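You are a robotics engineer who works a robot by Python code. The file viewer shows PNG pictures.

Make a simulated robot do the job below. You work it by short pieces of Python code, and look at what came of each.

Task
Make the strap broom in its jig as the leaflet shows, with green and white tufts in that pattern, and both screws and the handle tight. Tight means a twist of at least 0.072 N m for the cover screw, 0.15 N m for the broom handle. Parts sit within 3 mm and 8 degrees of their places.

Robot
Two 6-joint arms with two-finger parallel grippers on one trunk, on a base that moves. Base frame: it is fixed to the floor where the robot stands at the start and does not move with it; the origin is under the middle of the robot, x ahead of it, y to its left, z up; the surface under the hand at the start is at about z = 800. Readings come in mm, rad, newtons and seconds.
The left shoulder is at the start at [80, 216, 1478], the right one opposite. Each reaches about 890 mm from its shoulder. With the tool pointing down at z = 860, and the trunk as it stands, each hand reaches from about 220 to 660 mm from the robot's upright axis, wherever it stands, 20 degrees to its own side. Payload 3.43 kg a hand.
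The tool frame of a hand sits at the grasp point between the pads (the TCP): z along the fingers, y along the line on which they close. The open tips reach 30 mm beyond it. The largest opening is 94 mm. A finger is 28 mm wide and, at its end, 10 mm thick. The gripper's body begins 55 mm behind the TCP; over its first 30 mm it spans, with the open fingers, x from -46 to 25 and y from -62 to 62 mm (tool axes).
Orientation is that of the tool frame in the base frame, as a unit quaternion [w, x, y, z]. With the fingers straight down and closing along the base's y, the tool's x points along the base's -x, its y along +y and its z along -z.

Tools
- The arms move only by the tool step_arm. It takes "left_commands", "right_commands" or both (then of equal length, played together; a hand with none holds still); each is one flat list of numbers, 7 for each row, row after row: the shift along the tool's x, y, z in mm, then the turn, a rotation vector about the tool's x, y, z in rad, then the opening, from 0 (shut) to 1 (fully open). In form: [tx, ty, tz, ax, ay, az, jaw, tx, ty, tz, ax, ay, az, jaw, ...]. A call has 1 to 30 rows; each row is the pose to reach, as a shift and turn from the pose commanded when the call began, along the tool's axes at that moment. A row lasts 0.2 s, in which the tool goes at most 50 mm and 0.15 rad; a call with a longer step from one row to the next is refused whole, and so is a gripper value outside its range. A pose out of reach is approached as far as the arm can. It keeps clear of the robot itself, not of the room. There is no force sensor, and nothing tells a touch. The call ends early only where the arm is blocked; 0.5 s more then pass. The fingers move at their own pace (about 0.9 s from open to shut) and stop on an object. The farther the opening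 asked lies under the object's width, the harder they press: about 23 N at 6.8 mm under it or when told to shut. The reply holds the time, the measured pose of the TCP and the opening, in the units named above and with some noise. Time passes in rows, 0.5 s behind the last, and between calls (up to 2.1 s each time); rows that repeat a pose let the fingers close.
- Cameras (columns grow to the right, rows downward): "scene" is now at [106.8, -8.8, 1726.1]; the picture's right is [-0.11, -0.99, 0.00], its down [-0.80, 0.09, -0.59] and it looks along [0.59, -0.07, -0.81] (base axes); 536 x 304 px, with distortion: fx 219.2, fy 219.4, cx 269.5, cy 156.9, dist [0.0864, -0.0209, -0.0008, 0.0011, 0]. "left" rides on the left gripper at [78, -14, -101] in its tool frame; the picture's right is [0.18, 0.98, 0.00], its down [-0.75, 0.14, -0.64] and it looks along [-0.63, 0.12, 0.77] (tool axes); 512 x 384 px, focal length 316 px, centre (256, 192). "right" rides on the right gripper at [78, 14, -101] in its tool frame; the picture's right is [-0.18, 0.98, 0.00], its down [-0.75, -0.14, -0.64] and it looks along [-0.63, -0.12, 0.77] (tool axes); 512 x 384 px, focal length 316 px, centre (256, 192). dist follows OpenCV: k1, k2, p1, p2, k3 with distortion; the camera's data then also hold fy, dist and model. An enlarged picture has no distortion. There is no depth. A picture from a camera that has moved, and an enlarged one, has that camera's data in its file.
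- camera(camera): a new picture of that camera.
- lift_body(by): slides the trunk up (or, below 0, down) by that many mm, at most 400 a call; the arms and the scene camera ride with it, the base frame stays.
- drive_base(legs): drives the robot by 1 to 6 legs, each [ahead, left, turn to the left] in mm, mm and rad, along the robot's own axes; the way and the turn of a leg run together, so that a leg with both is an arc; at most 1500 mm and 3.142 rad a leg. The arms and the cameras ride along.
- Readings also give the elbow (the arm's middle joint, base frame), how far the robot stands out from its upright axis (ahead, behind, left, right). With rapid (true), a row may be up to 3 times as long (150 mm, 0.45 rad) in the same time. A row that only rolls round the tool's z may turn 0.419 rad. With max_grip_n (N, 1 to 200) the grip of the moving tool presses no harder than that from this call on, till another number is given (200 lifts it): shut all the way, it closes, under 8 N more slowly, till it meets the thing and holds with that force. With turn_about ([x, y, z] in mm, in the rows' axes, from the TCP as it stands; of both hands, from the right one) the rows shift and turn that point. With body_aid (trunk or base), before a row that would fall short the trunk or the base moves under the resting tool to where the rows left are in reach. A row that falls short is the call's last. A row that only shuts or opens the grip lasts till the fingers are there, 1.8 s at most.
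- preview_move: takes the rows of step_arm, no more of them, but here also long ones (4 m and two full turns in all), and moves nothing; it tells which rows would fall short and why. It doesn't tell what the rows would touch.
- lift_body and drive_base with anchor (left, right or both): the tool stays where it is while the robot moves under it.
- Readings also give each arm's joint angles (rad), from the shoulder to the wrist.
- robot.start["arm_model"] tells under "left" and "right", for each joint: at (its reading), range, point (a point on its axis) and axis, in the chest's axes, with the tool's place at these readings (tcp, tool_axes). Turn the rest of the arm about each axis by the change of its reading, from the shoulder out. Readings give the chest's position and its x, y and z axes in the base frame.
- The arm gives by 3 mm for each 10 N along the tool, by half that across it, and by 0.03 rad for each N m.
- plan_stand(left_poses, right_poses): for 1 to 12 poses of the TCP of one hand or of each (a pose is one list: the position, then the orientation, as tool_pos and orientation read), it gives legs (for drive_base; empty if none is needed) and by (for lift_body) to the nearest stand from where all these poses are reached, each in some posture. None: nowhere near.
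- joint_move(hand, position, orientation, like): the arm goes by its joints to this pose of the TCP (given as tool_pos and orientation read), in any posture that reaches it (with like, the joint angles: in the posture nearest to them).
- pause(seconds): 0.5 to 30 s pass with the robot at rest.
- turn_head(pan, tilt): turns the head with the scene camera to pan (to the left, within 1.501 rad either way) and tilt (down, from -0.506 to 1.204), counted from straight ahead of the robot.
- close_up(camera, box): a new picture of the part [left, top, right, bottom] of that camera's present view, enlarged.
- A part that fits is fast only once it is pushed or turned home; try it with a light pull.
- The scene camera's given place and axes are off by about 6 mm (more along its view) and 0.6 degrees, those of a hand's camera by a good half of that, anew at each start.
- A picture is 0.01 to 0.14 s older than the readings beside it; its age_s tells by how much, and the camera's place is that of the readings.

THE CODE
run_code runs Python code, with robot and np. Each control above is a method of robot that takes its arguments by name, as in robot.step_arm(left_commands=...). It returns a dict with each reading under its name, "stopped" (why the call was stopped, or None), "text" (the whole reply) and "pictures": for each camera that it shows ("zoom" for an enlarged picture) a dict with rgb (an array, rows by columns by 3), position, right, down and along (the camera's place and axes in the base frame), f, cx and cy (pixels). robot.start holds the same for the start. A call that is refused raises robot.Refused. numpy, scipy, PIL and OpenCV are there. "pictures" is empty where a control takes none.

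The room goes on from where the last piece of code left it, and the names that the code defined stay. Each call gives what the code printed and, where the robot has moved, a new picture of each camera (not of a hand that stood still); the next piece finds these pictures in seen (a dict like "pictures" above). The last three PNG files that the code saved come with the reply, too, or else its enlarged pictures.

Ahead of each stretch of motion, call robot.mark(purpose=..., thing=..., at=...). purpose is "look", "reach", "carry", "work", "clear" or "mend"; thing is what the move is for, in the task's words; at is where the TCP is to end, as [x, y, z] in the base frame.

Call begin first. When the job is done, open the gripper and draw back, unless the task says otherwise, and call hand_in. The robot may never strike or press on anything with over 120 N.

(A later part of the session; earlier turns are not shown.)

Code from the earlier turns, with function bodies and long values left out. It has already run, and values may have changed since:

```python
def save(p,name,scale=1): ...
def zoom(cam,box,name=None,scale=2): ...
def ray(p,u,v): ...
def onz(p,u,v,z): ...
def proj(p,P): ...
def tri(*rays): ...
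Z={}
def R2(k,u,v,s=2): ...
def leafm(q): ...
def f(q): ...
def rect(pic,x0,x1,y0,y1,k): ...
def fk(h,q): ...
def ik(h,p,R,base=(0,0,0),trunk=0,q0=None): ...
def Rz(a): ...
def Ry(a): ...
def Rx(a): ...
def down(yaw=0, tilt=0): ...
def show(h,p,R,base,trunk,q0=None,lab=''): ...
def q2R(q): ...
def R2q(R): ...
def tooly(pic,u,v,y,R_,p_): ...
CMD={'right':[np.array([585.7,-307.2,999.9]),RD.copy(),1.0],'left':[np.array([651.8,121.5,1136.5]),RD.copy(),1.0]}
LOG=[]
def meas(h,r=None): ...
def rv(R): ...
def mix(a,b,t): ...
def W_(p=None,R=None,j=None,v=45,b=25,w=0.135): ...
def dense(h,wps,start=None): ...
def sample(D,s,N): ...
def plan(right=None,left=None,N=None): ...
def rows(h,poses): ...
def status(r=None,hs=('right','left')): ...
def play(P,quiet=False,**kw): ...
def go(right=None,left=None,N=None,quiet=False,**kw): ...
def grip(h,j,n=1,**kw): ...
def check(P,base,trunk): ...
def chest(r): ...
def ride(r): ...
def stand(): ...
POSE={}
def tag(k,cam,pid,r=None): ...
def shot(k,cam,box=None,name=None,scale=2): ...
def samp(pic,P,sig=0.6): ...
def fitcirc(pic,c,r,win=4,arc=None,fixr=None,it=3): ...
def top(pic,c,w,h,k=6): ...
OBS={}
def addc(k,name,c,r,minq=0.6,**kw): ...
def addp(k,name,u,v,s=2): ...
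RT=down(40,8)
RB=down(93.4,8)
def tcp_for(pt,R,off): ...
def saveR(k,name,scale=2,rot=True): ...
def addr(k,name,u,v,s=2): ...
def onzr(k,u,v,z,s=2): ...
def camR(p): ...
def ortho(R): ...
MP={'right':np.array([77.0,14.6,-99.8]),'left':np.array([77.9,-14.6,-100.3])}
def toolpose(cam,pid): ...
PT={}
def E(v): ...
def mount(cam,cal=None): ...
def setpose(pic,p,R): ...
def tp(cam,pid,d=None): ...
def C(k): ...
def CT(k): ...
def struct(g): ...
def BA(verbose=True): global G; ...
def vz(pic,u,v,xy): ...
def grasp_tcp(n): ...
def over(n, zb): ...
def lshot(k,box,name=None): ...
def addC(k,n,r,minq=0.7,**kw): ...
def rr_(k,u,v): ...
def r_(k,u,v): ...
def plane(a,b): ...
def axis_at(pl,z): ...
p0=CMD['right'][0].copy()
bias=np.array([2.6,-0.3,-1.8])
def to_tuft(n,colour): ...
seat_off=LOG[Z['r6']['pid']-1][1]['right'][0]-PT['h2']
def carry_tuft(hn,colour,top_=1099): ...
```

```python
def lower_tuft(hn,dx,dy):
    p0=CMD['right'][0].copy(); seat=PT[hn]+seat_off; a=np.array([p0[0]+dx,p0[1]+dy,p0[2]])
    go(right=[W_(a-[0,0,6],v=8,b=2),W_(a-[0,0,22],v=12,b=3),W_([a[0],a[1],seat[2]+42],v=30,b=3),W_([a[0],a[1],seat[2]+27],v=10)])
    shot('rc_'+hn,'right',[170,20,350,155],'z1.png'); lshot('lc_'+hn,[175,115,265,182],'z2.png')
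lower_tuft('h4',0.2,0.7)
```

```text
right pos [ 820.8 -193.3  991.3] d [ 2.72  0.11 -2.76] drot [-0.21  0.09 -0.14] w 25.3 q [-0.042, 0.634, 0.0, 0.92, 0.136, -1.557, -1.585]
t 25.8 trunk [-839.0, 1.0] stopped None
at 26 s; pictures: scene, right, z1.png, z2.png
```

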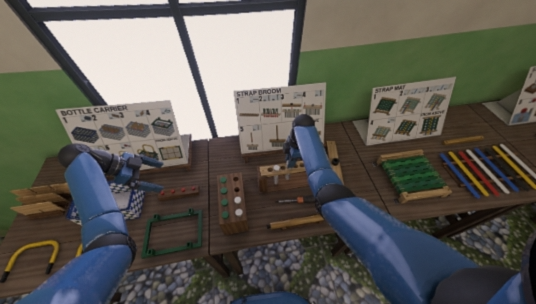

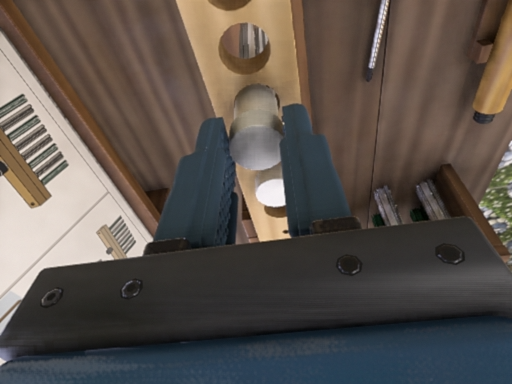

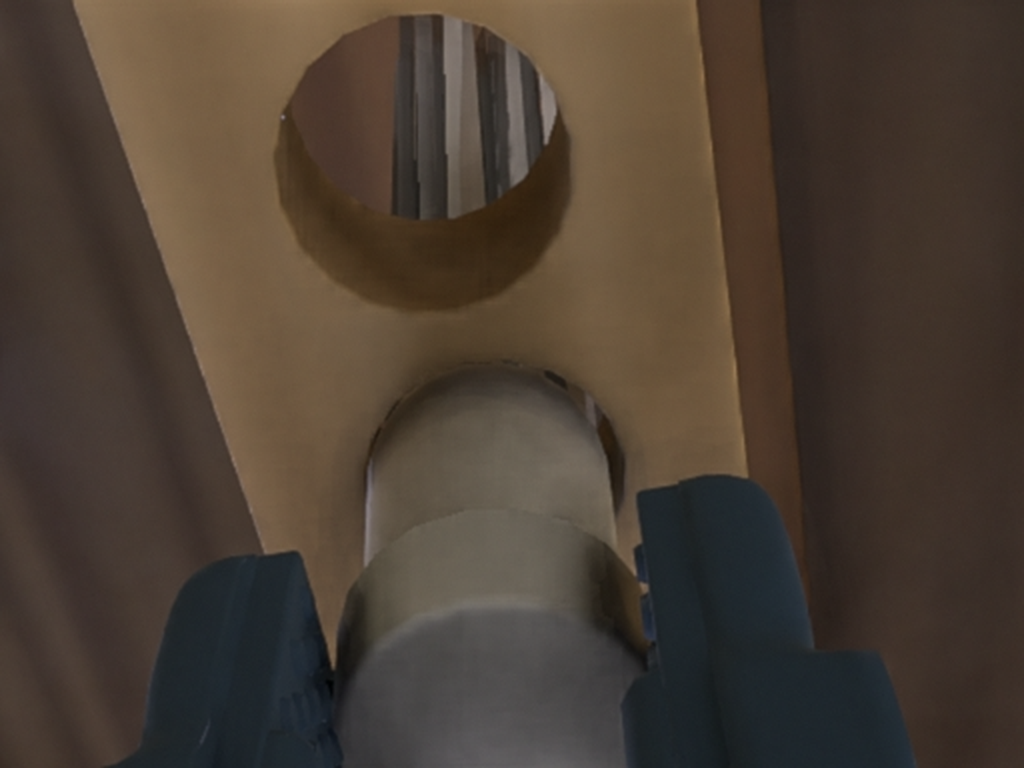

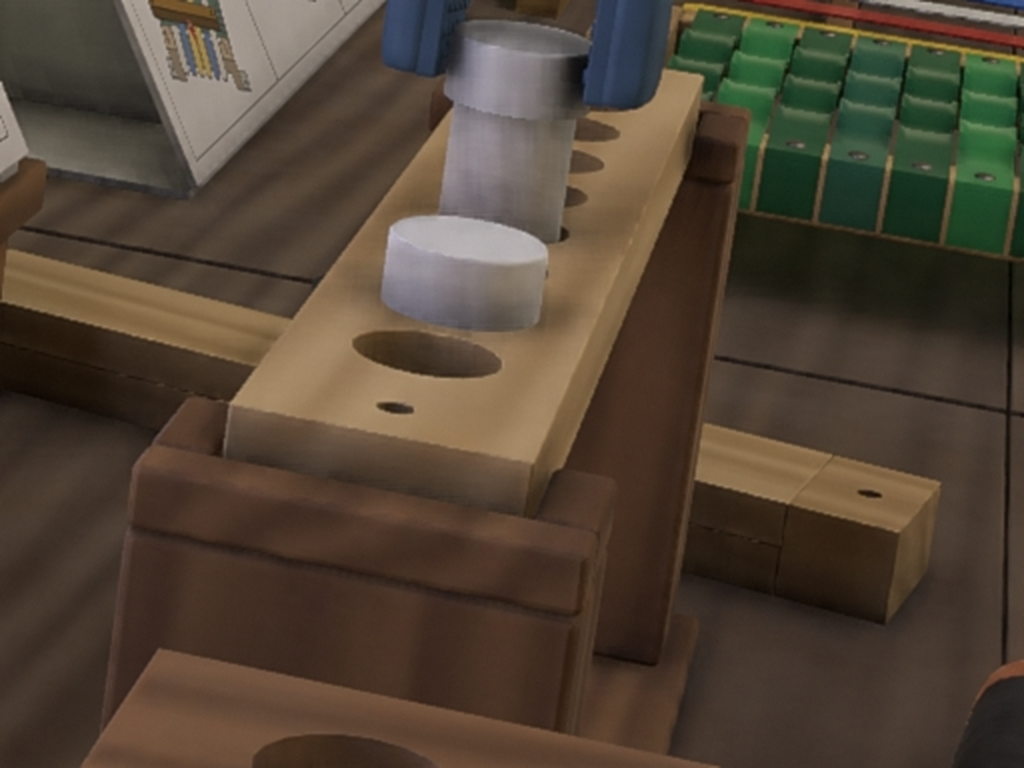

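```python
def seat_tuft(hn,dx=0,dy=0):
    p0=CMD['right'][0].copy(); seat=PT[hn]+seat_off
    go(right=[W_([p0[0]+dx,p0[1]+dy,p0[2]-10],v=10,b=2),W_([p0[0]+dx,p0[1]+dy,seat[2]+0.7],v=9)])
    shot('rs_'+hn,'right',[170,20,350,155]); lshot('ls_'+hn,[175,115,265,182],'z3.png')
seat_tuft('h4',-0.7,-0.3)
to_tuft('W2','white')
```

```text
right pos [ 820.5 -194.   969. ] d [ 3.12 -0.29  1.24] drot [-0.21 -0.06 -0.32] w 25.3 q [-0.038, 0.653, 0.0, 0.81, 0.136, -1.464, -1.599]
t 26.7 trunk [-839.0, 1.0] stopped None
right 12 rows; worst margin 0.35 j5 at [ 755.46  -91.49 1005.66] err 0.0 max dq 0.21 end q [-0.59  0.34  0.    1.31  0.02 -1.51 -0.11]
right pos [679.7  37.3 962. ] d [ 2.65 -0.65 -1.75] drot [ 0.14 -0.01  0.  ] w 40.1 q [-0.586, 0.342, 0.0, 1.304, 0.016, -1.504, -0.11]
t 30.3 trunk [-839.0, 1.0] stopped None
rg_W2 W2 off [0.16 0.39] r 13.05 q 0.99 
head top in tool [-0.78 -0.23 22.34] r 13.046630970064955
at 30 s; pictures: scene, right, z3.png, z1.png, z2.png
```

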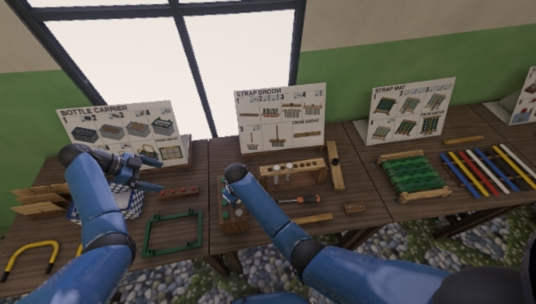

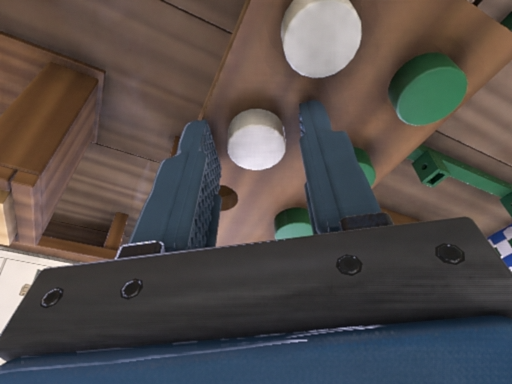

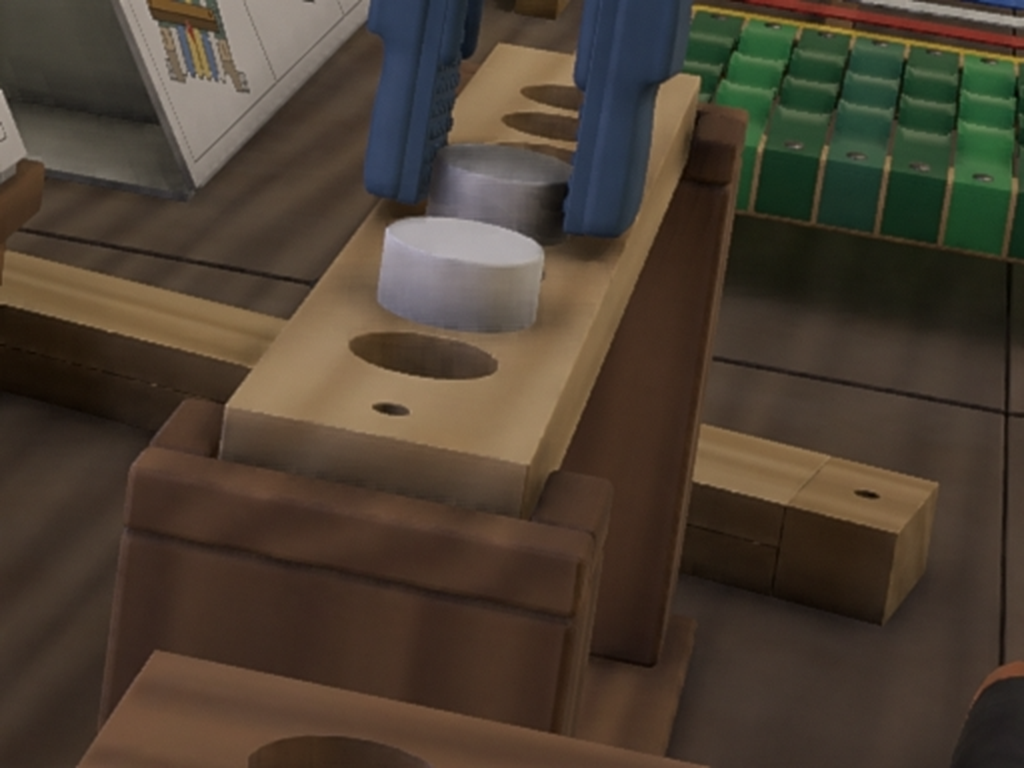

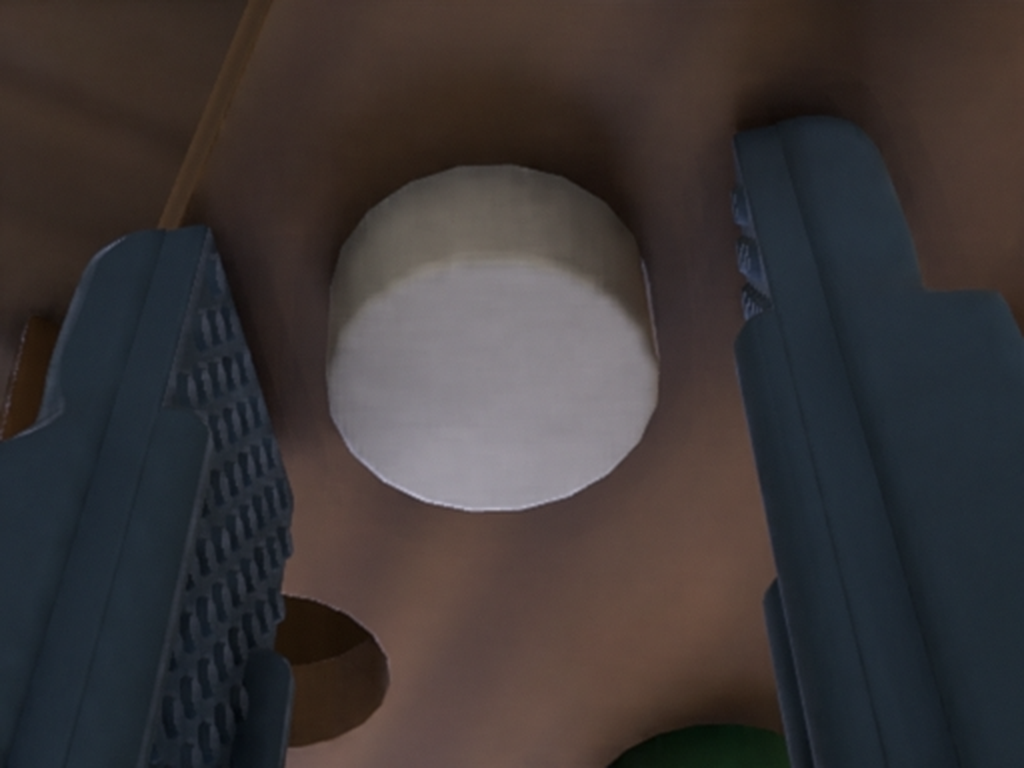

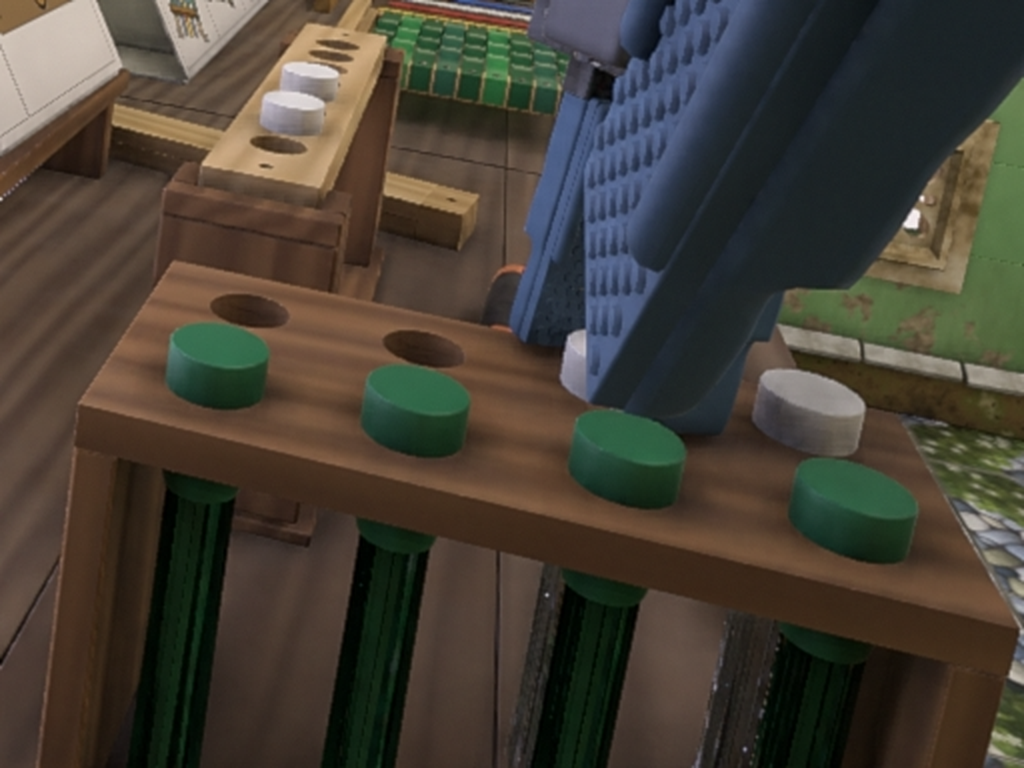

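```python
seat_off[:2]+=[-0.4,0.3]
carry_tuft('h5','white')
```

```text
width 25.3
right 13 rows; worst margin 0.05 j5 at [ 758.16 -110.41 1107.55] err 0.0 max dq 0.20 end q [ 0.01  0.65  0.    1.25  0.15 -1.9  -1.59]
right pos [ 822.3 -223.6 1104.4] d [ 2.72 -0.85 -0.6 ] drot [ 0.19  0.18 -0.14] w 25.2 q [0.016, 0.653, 0.0, 1.236, 0.148, -1.899, -1.595]
t 34.2 trunk [-839.0, 1.0] stopped None
hole px [448.69 179.45] q 0.9104477611940298 (first tuft: [459.7  177.42] )
at 34 s; pictures: scene, right, z1.png, z2.png, z3.png
```

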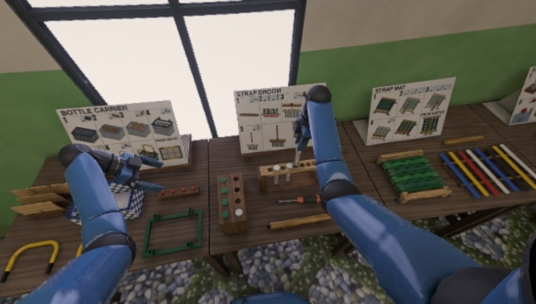

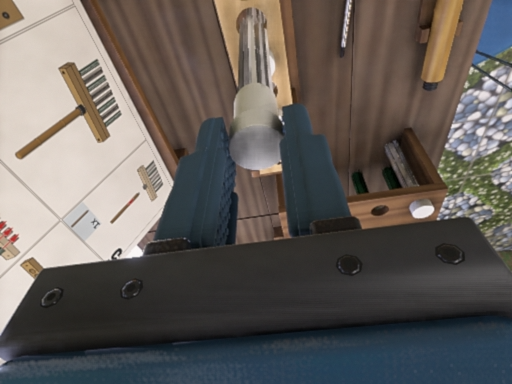

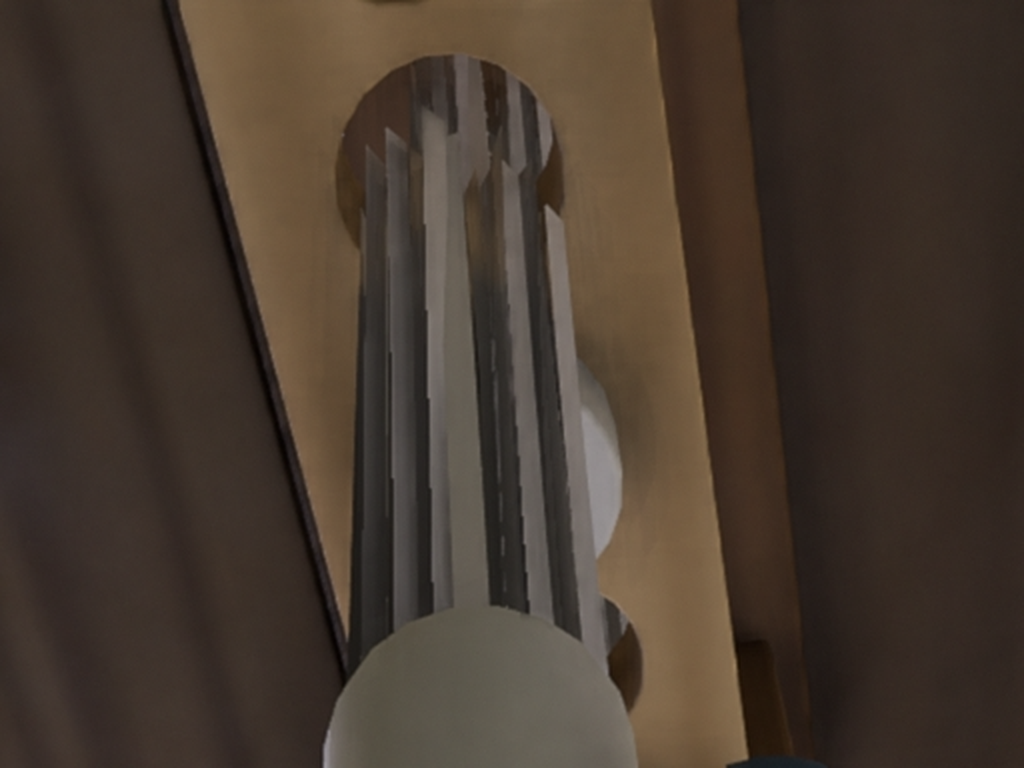

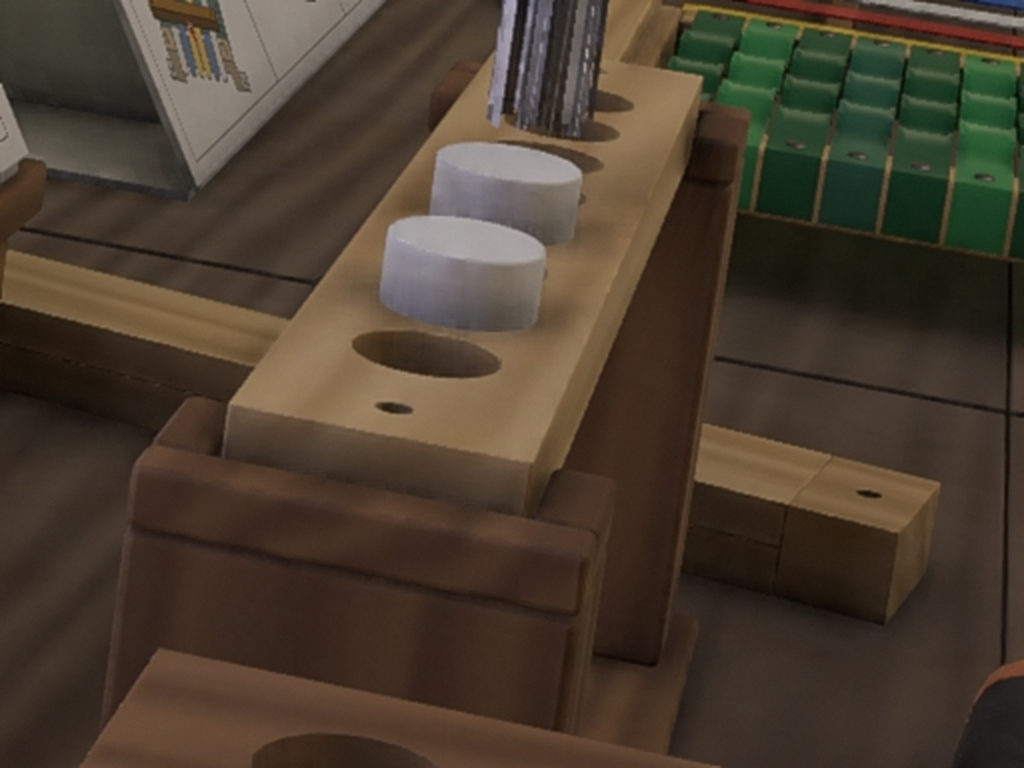

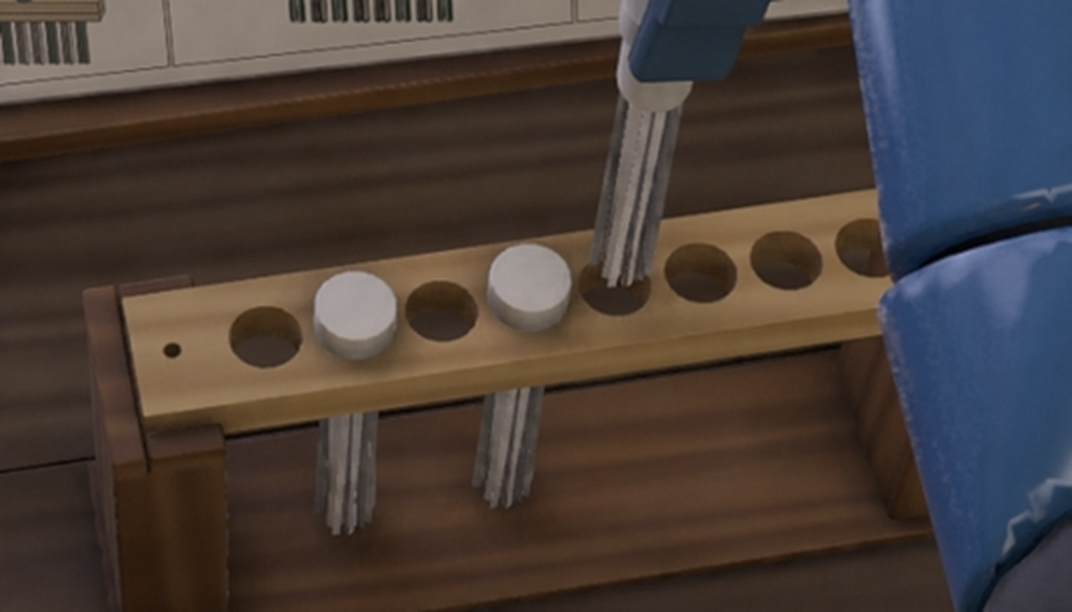

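```python
lower_tuft('h5',0.7,0.5)
```

```text
right pos [ 822.  -223.2  993.1] d [ 1.72 -0.95 -0.96] drot [ 0.19  0.18 -0.14] w 25.2 q [0.014, 0.639, 0.0, 0.918, 0.141, -1.569, -1.642]
t 36.6 trunk [-839.0, 1.0] stopped None
at 37 s; pictures: scene, right, z1.png, z2.png
```

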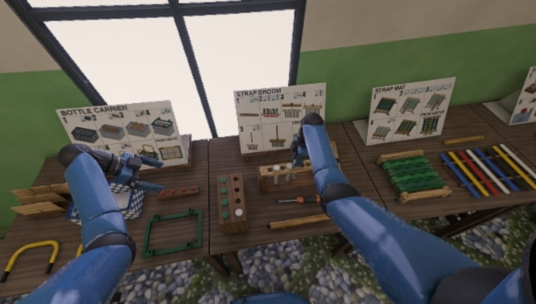

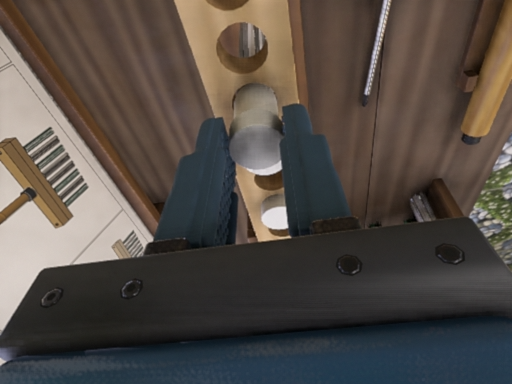

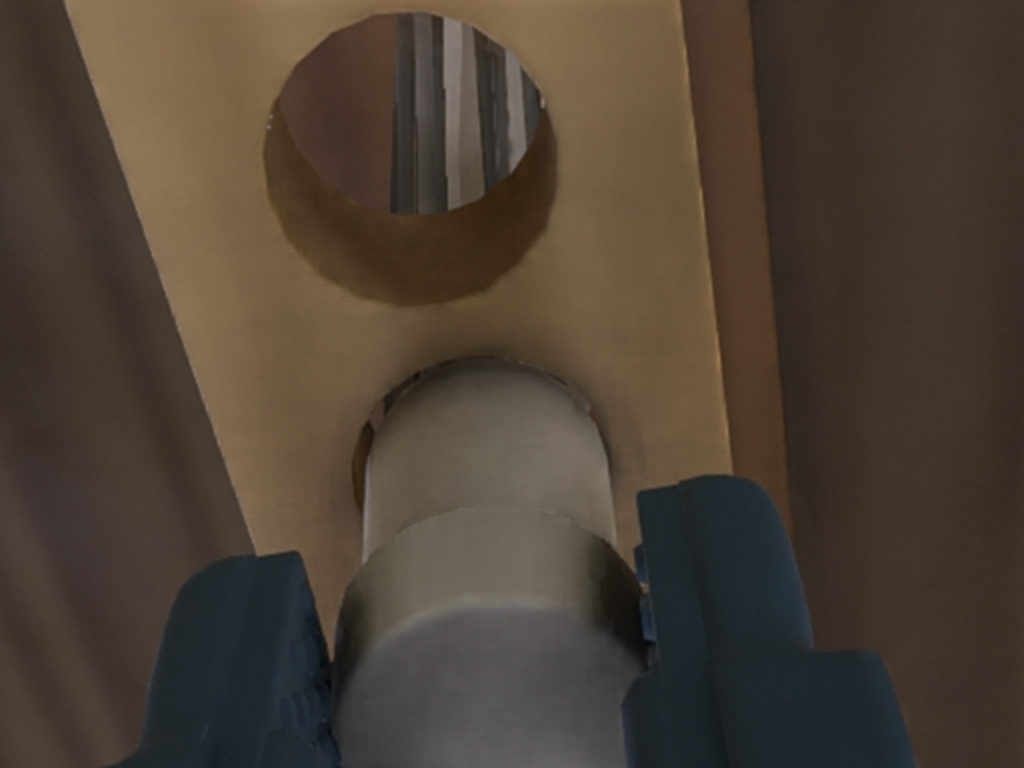

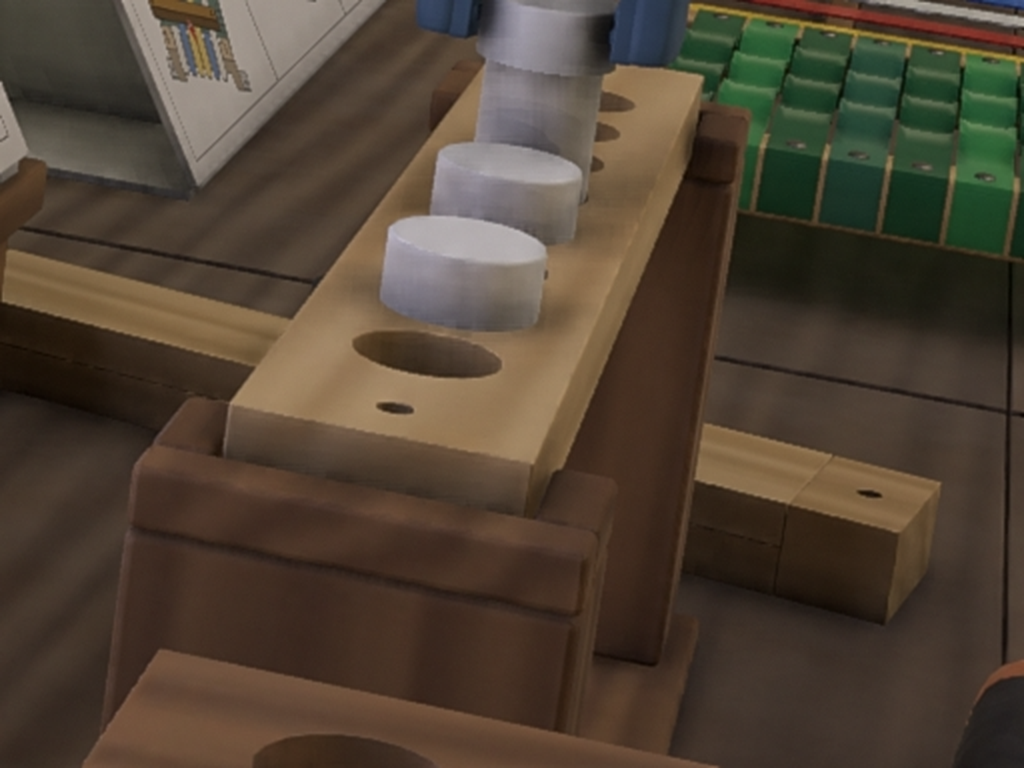

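```python
REF=OBS[('r3_w','W4')]
def centred(n):
    d=(OBS[('rg_'+n,n)]-REF)*2; print('head px off',d); return np.abs(d).max()<22
seat_tuft('h5',0.3,0.0)
seat_off[:2]+=[0.4,0.3]
to_tuft('W1','white')
if centred('W1'): carry_tuft('h7','white',top_=1096)
```

```text
right pos [ 821.4 -222.5  968. ] d [ 0.82 -0.25  0.24] drot [ 0.19  0.18 -0.14] w 25.2 q [0.014, 0.658, 0.0, 0.799, 0.143, -1.471, -1.655]
t 37.5 trunk [-839.0, 1.0] stopped None
right 12 rows; worst margin 0.31 j5 at [ 708.13  -74.58 1005.64] err 0.0 max dq 0.23 end q [-0.65  0.21  0.    1.49  0.01 -1.57 -0.05]
right pos [626.   34.4 962.9] d [ 0.74  0.14 -0.85] drot [-0.01  0.06  0.11] w 40.1 q [-0.646, 0.209, 0.0, 1.494, 0.01, -1.562, -0.051]
t 41.1 trunk [-839.0, 1.0] stopped None
rg_W1 W1 off [-0.23  0.76] r 13.05 q 1.00 
head top in tool [-1.77 -0.79 23.36] r 13.053416184280856
head px off [-6.14  0.18]
width 25.2
right 15 rows; worst margin 0.01 j5 at [ 715.01 -107.69 1104.96] err 0.0 max dq 0.18 end q [ 0.11  0.68  0.    1.2   0.15 -1.9  -1.7 ]
right pos [ 824.8 -280.2 1104.1] d [ 0.63  0.14 -0.9 ] drot [-0.13  0.02 -0.31] w 25.2 q [0.113, 0.674, 0.0, 1.203, 0.143, -1.897, -1.695]
t 45.4 trunk [-839.0, 1.0] stopped None
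hole px [446.36 173.4 ] q 1.0 (first tuft: [459.7  177.42] )
at 45 s; pictures: scene, right, z1.png, z2.png, z3.png
```

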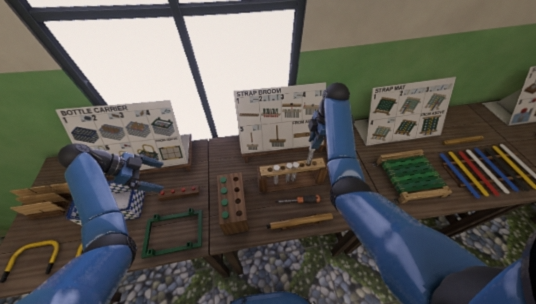

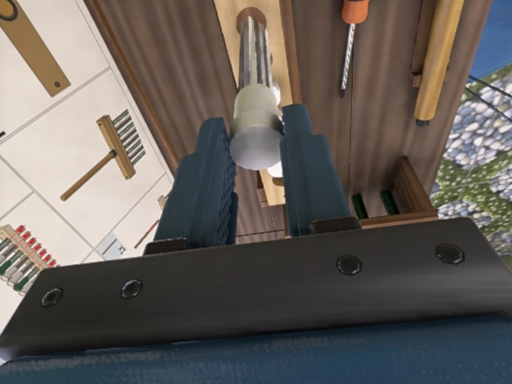

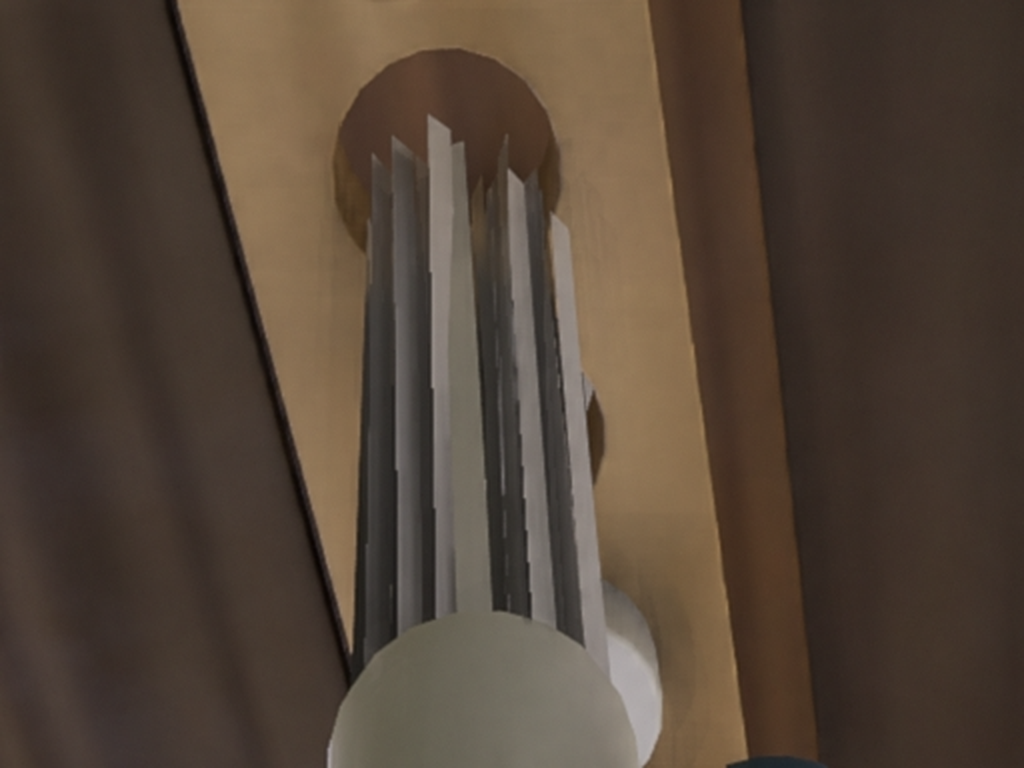

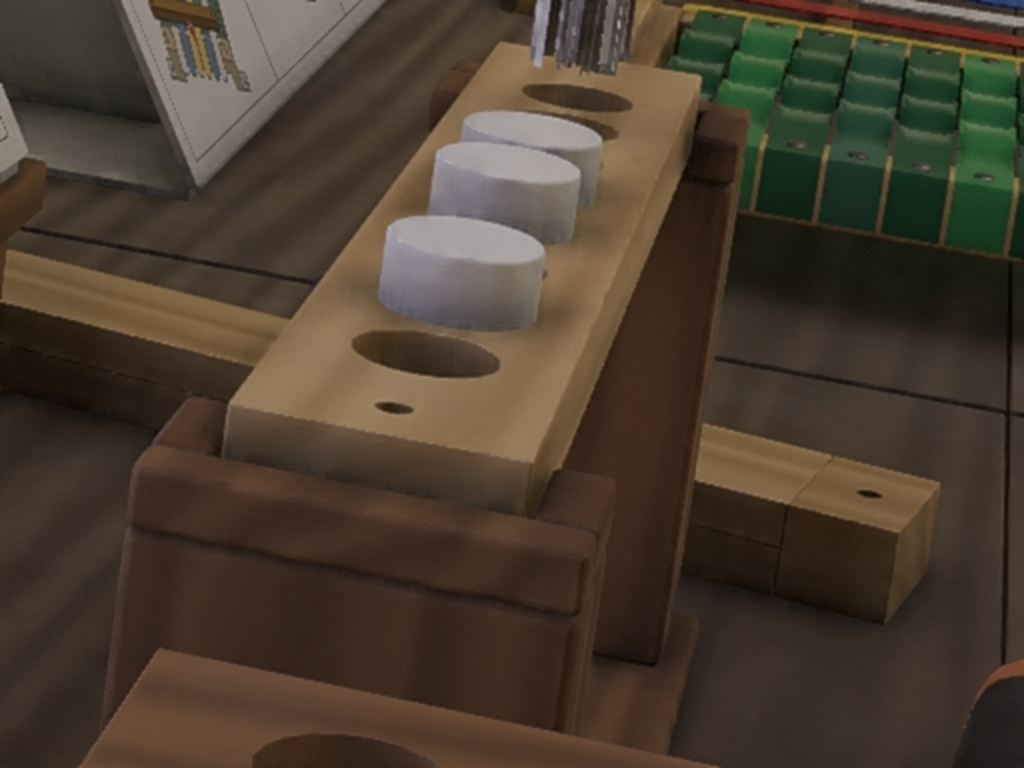

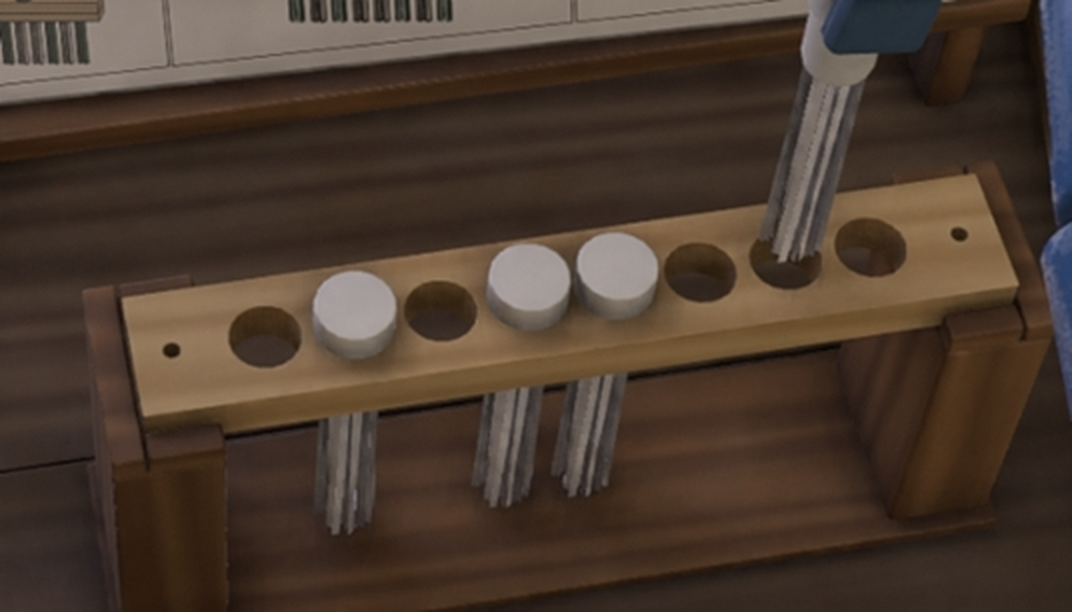

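```python
def lower_tuft(hn,dt,dh):
    p0=CMD['right'][0].copy(); seat=PT[hn]+seat_off; a=p0+[dt[0],dt[1],0]; b=p0+[dh[0],dh[1],0]
    go(right=[W_(a-[0,0,5],v=6,b=2),W_(a-[0,0,22],v=12,b=3),W_([b[0],b[1],seat[2]+42],v=30,b=3),W_([b[0],b[1],seat[2]+27],v=10)])
    shot('rc_'+hn,'right',[170,20,350,155],'z1.png'); lshot('lc_'+hn,[175,115,265,182],'z2.png')
lower_tuft('h7',(1.9,-0.2),(1.3,-0.1))
```

```text
right pos [ 826.1 -279.6  994.3] d [0.63 0.84 0.24] drot [-0.21 -0.06 -0.32] w 25.2 q [0.113, 0.672, 0.0, 0.857, 0.136, -1.552, -1.742]
t 47.2 trunk [-839.0, 1.0] stopped None
at 47 s; pictures: scene, right, z1.png, z2.png
```

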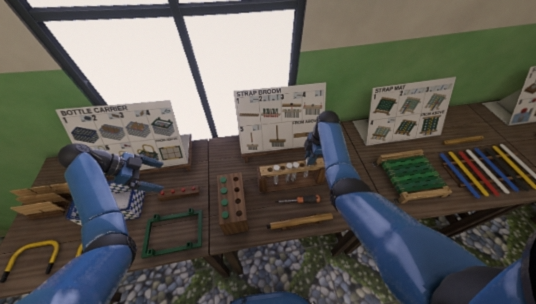

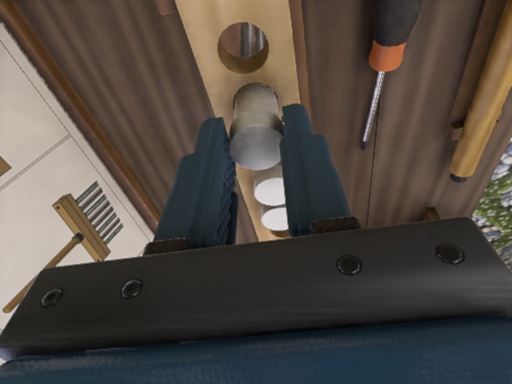

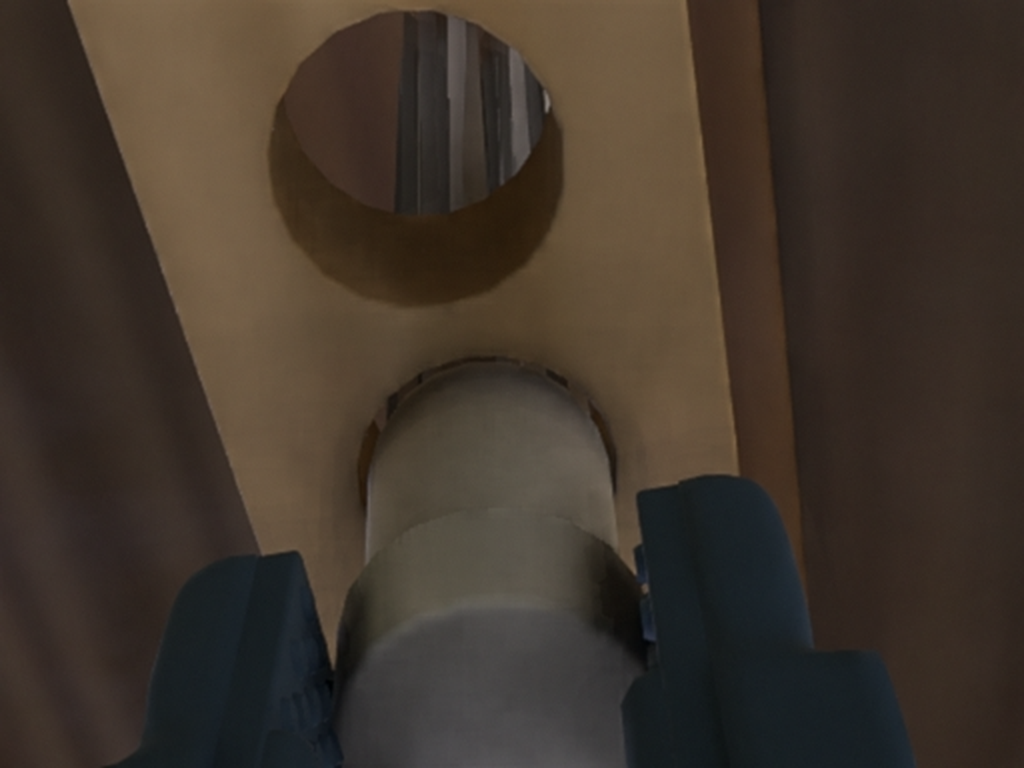

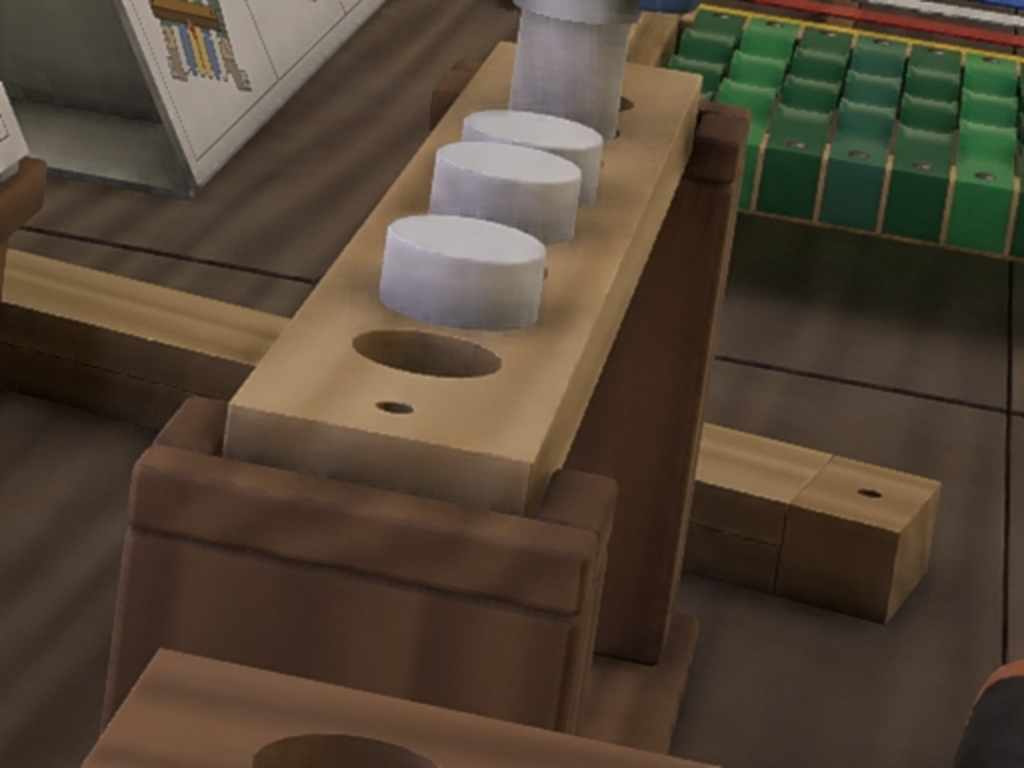

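```python
seat_tuft('h7',0.1,0.0)
seat_off[:2]+=[0.2,0.0]
to_tuft('G4','green')
if centred('G4'): carry_tuft('h1','green')
```

```text
right pos [ 827.6 -282.4  968.3] d [ 2.03 -1.96  0.54] drot [-0.21 -0.06 -0.32] w 25.2 q [0.113, 0.703, 0.0, 0.717, 0.138, -1.443, -1.758]
t 48.3 trunk [-839.0, 1.0] stopped None
right 14 rows; worst margin 0.31 j3 at [776.96  97.12 963.75] err 0.0 max dq 0.18 end q [-0.58  0.89  0.    0.35  0.02 -1.09 -0.13]
right pos [778.9  97.7 963.2] d [ 1.94  0.58 -0.55] drot [ 0.25  0.04 -0.03] w 39.9 q [-0.576, 0.878, 0.0, 0.363, 0.021, -1.1, -0.129]
t 52.4 trunk [-839.0, 1.0] stopped None
rg_G4 G4 off [0.81 0.85] r 13.07 q 0.94 
head top in tool [-1.3  -0.73 23.91] r 13.069802181027622
head px off [-6.41 -8.54]
width 25.3
right 13 rows; worst margin 0.13 j5 at [ 810.61  -99.8  1110.73] err 0.0 max dq 0.23 end q [-0.19  0.66  0.    1.23  0.14 -1.87 -1.39]
right pos [ 815.1 -107.2 1104.7] d [ 3.32 -0.53 -0.3 ] drot [0.27 0.09 0.02] w 25.2 q [-0.192, 0.661, 0.0, 1.223, 0.148, -1.866, -1.391]
t 56.3 trunk [-839.0, 1.0] stopped None
hole px [456.93 168.87] q 0.9701492537313433 (first tuft: [459.7  177.42] )
at 56 s; pictures: scene, right, z1.png, z2.png, z3.png
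```

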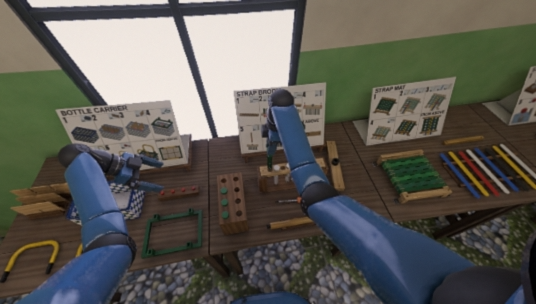

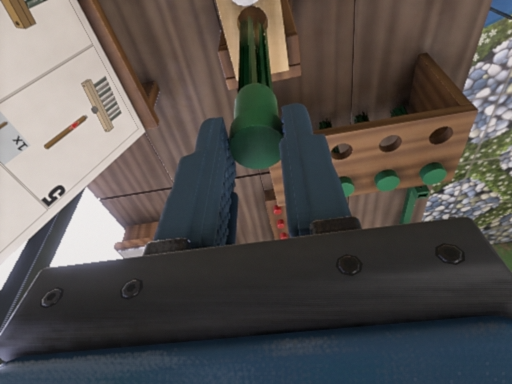

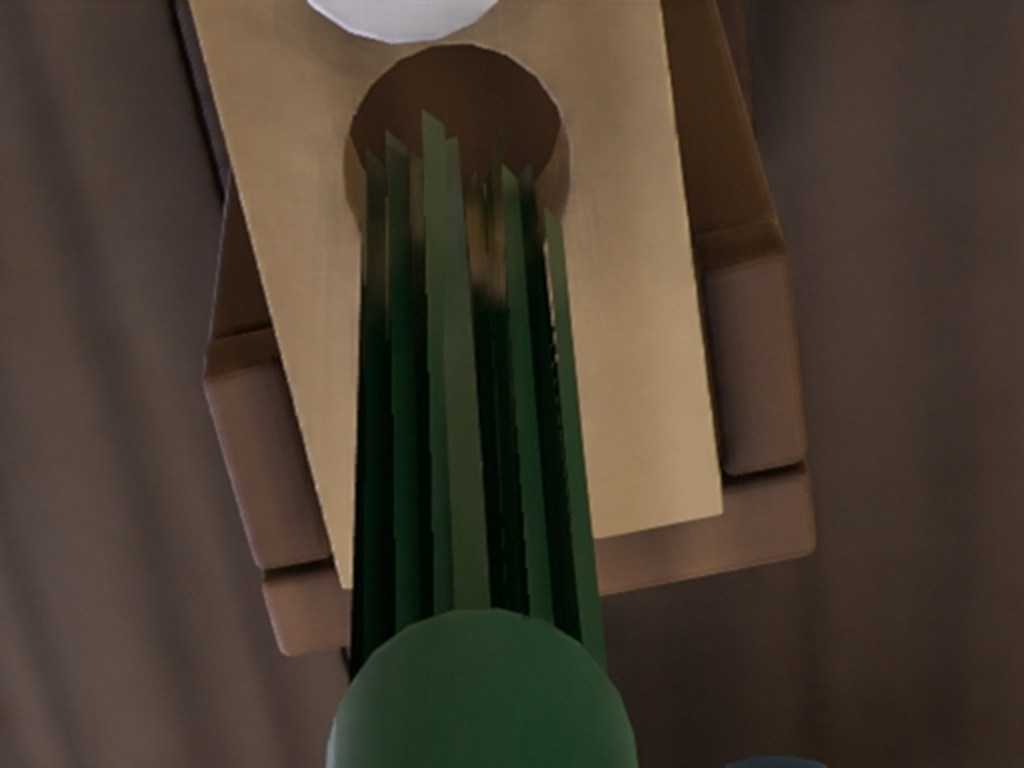

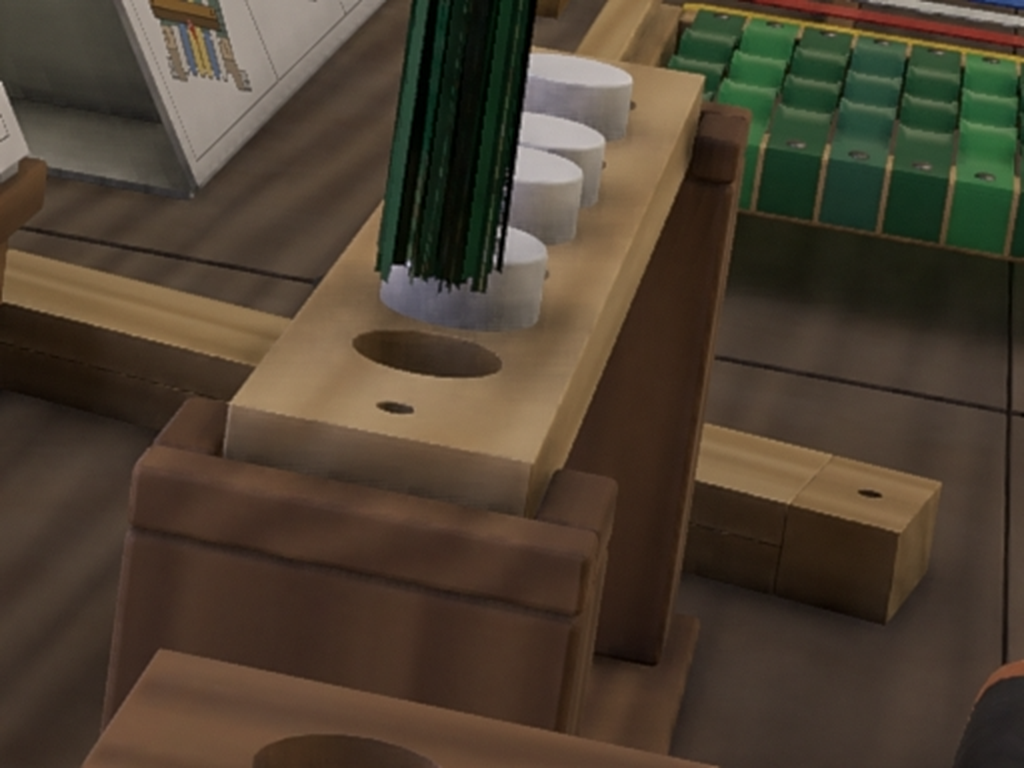

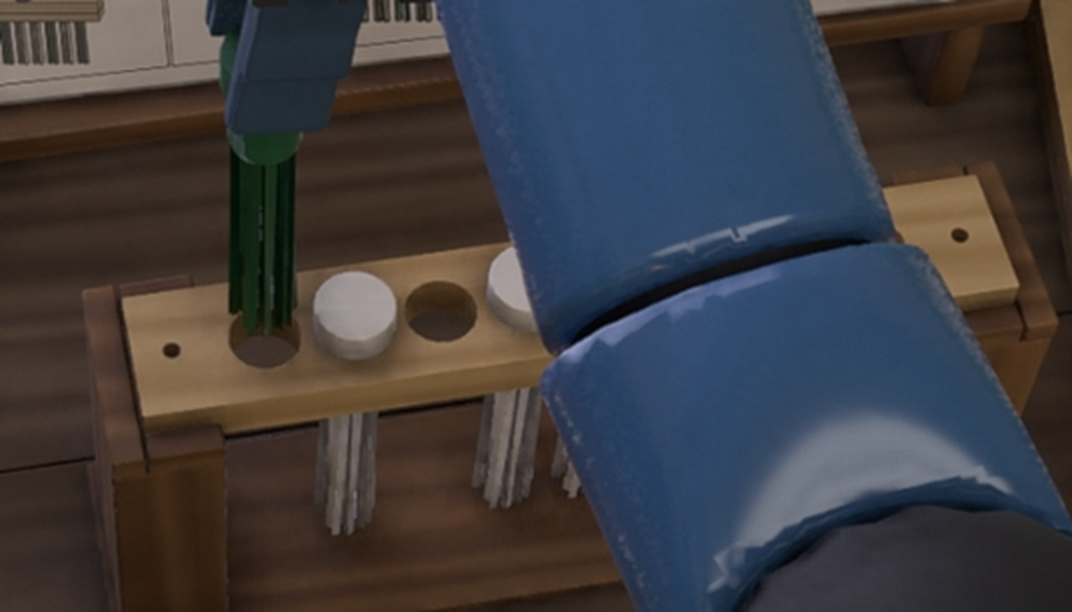

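```python
lower_tuft('h1',(0.3,-0.7),(-0.1,-0.6))
```

```text
right pos [ 813.5 -107.4  993.3] d [ 1.82 -0.13 -0.76] drot [ 0.11  0.1  -0.14] w 25.2 q [-0.192, 0.648, 0.0, 0.901, 0.141, -1.531, -1.436]
t 58.1 trunk [-839.0, 1.0] stopped None
at 58 s; pictures: scene, right, z1.png, z2.png
```

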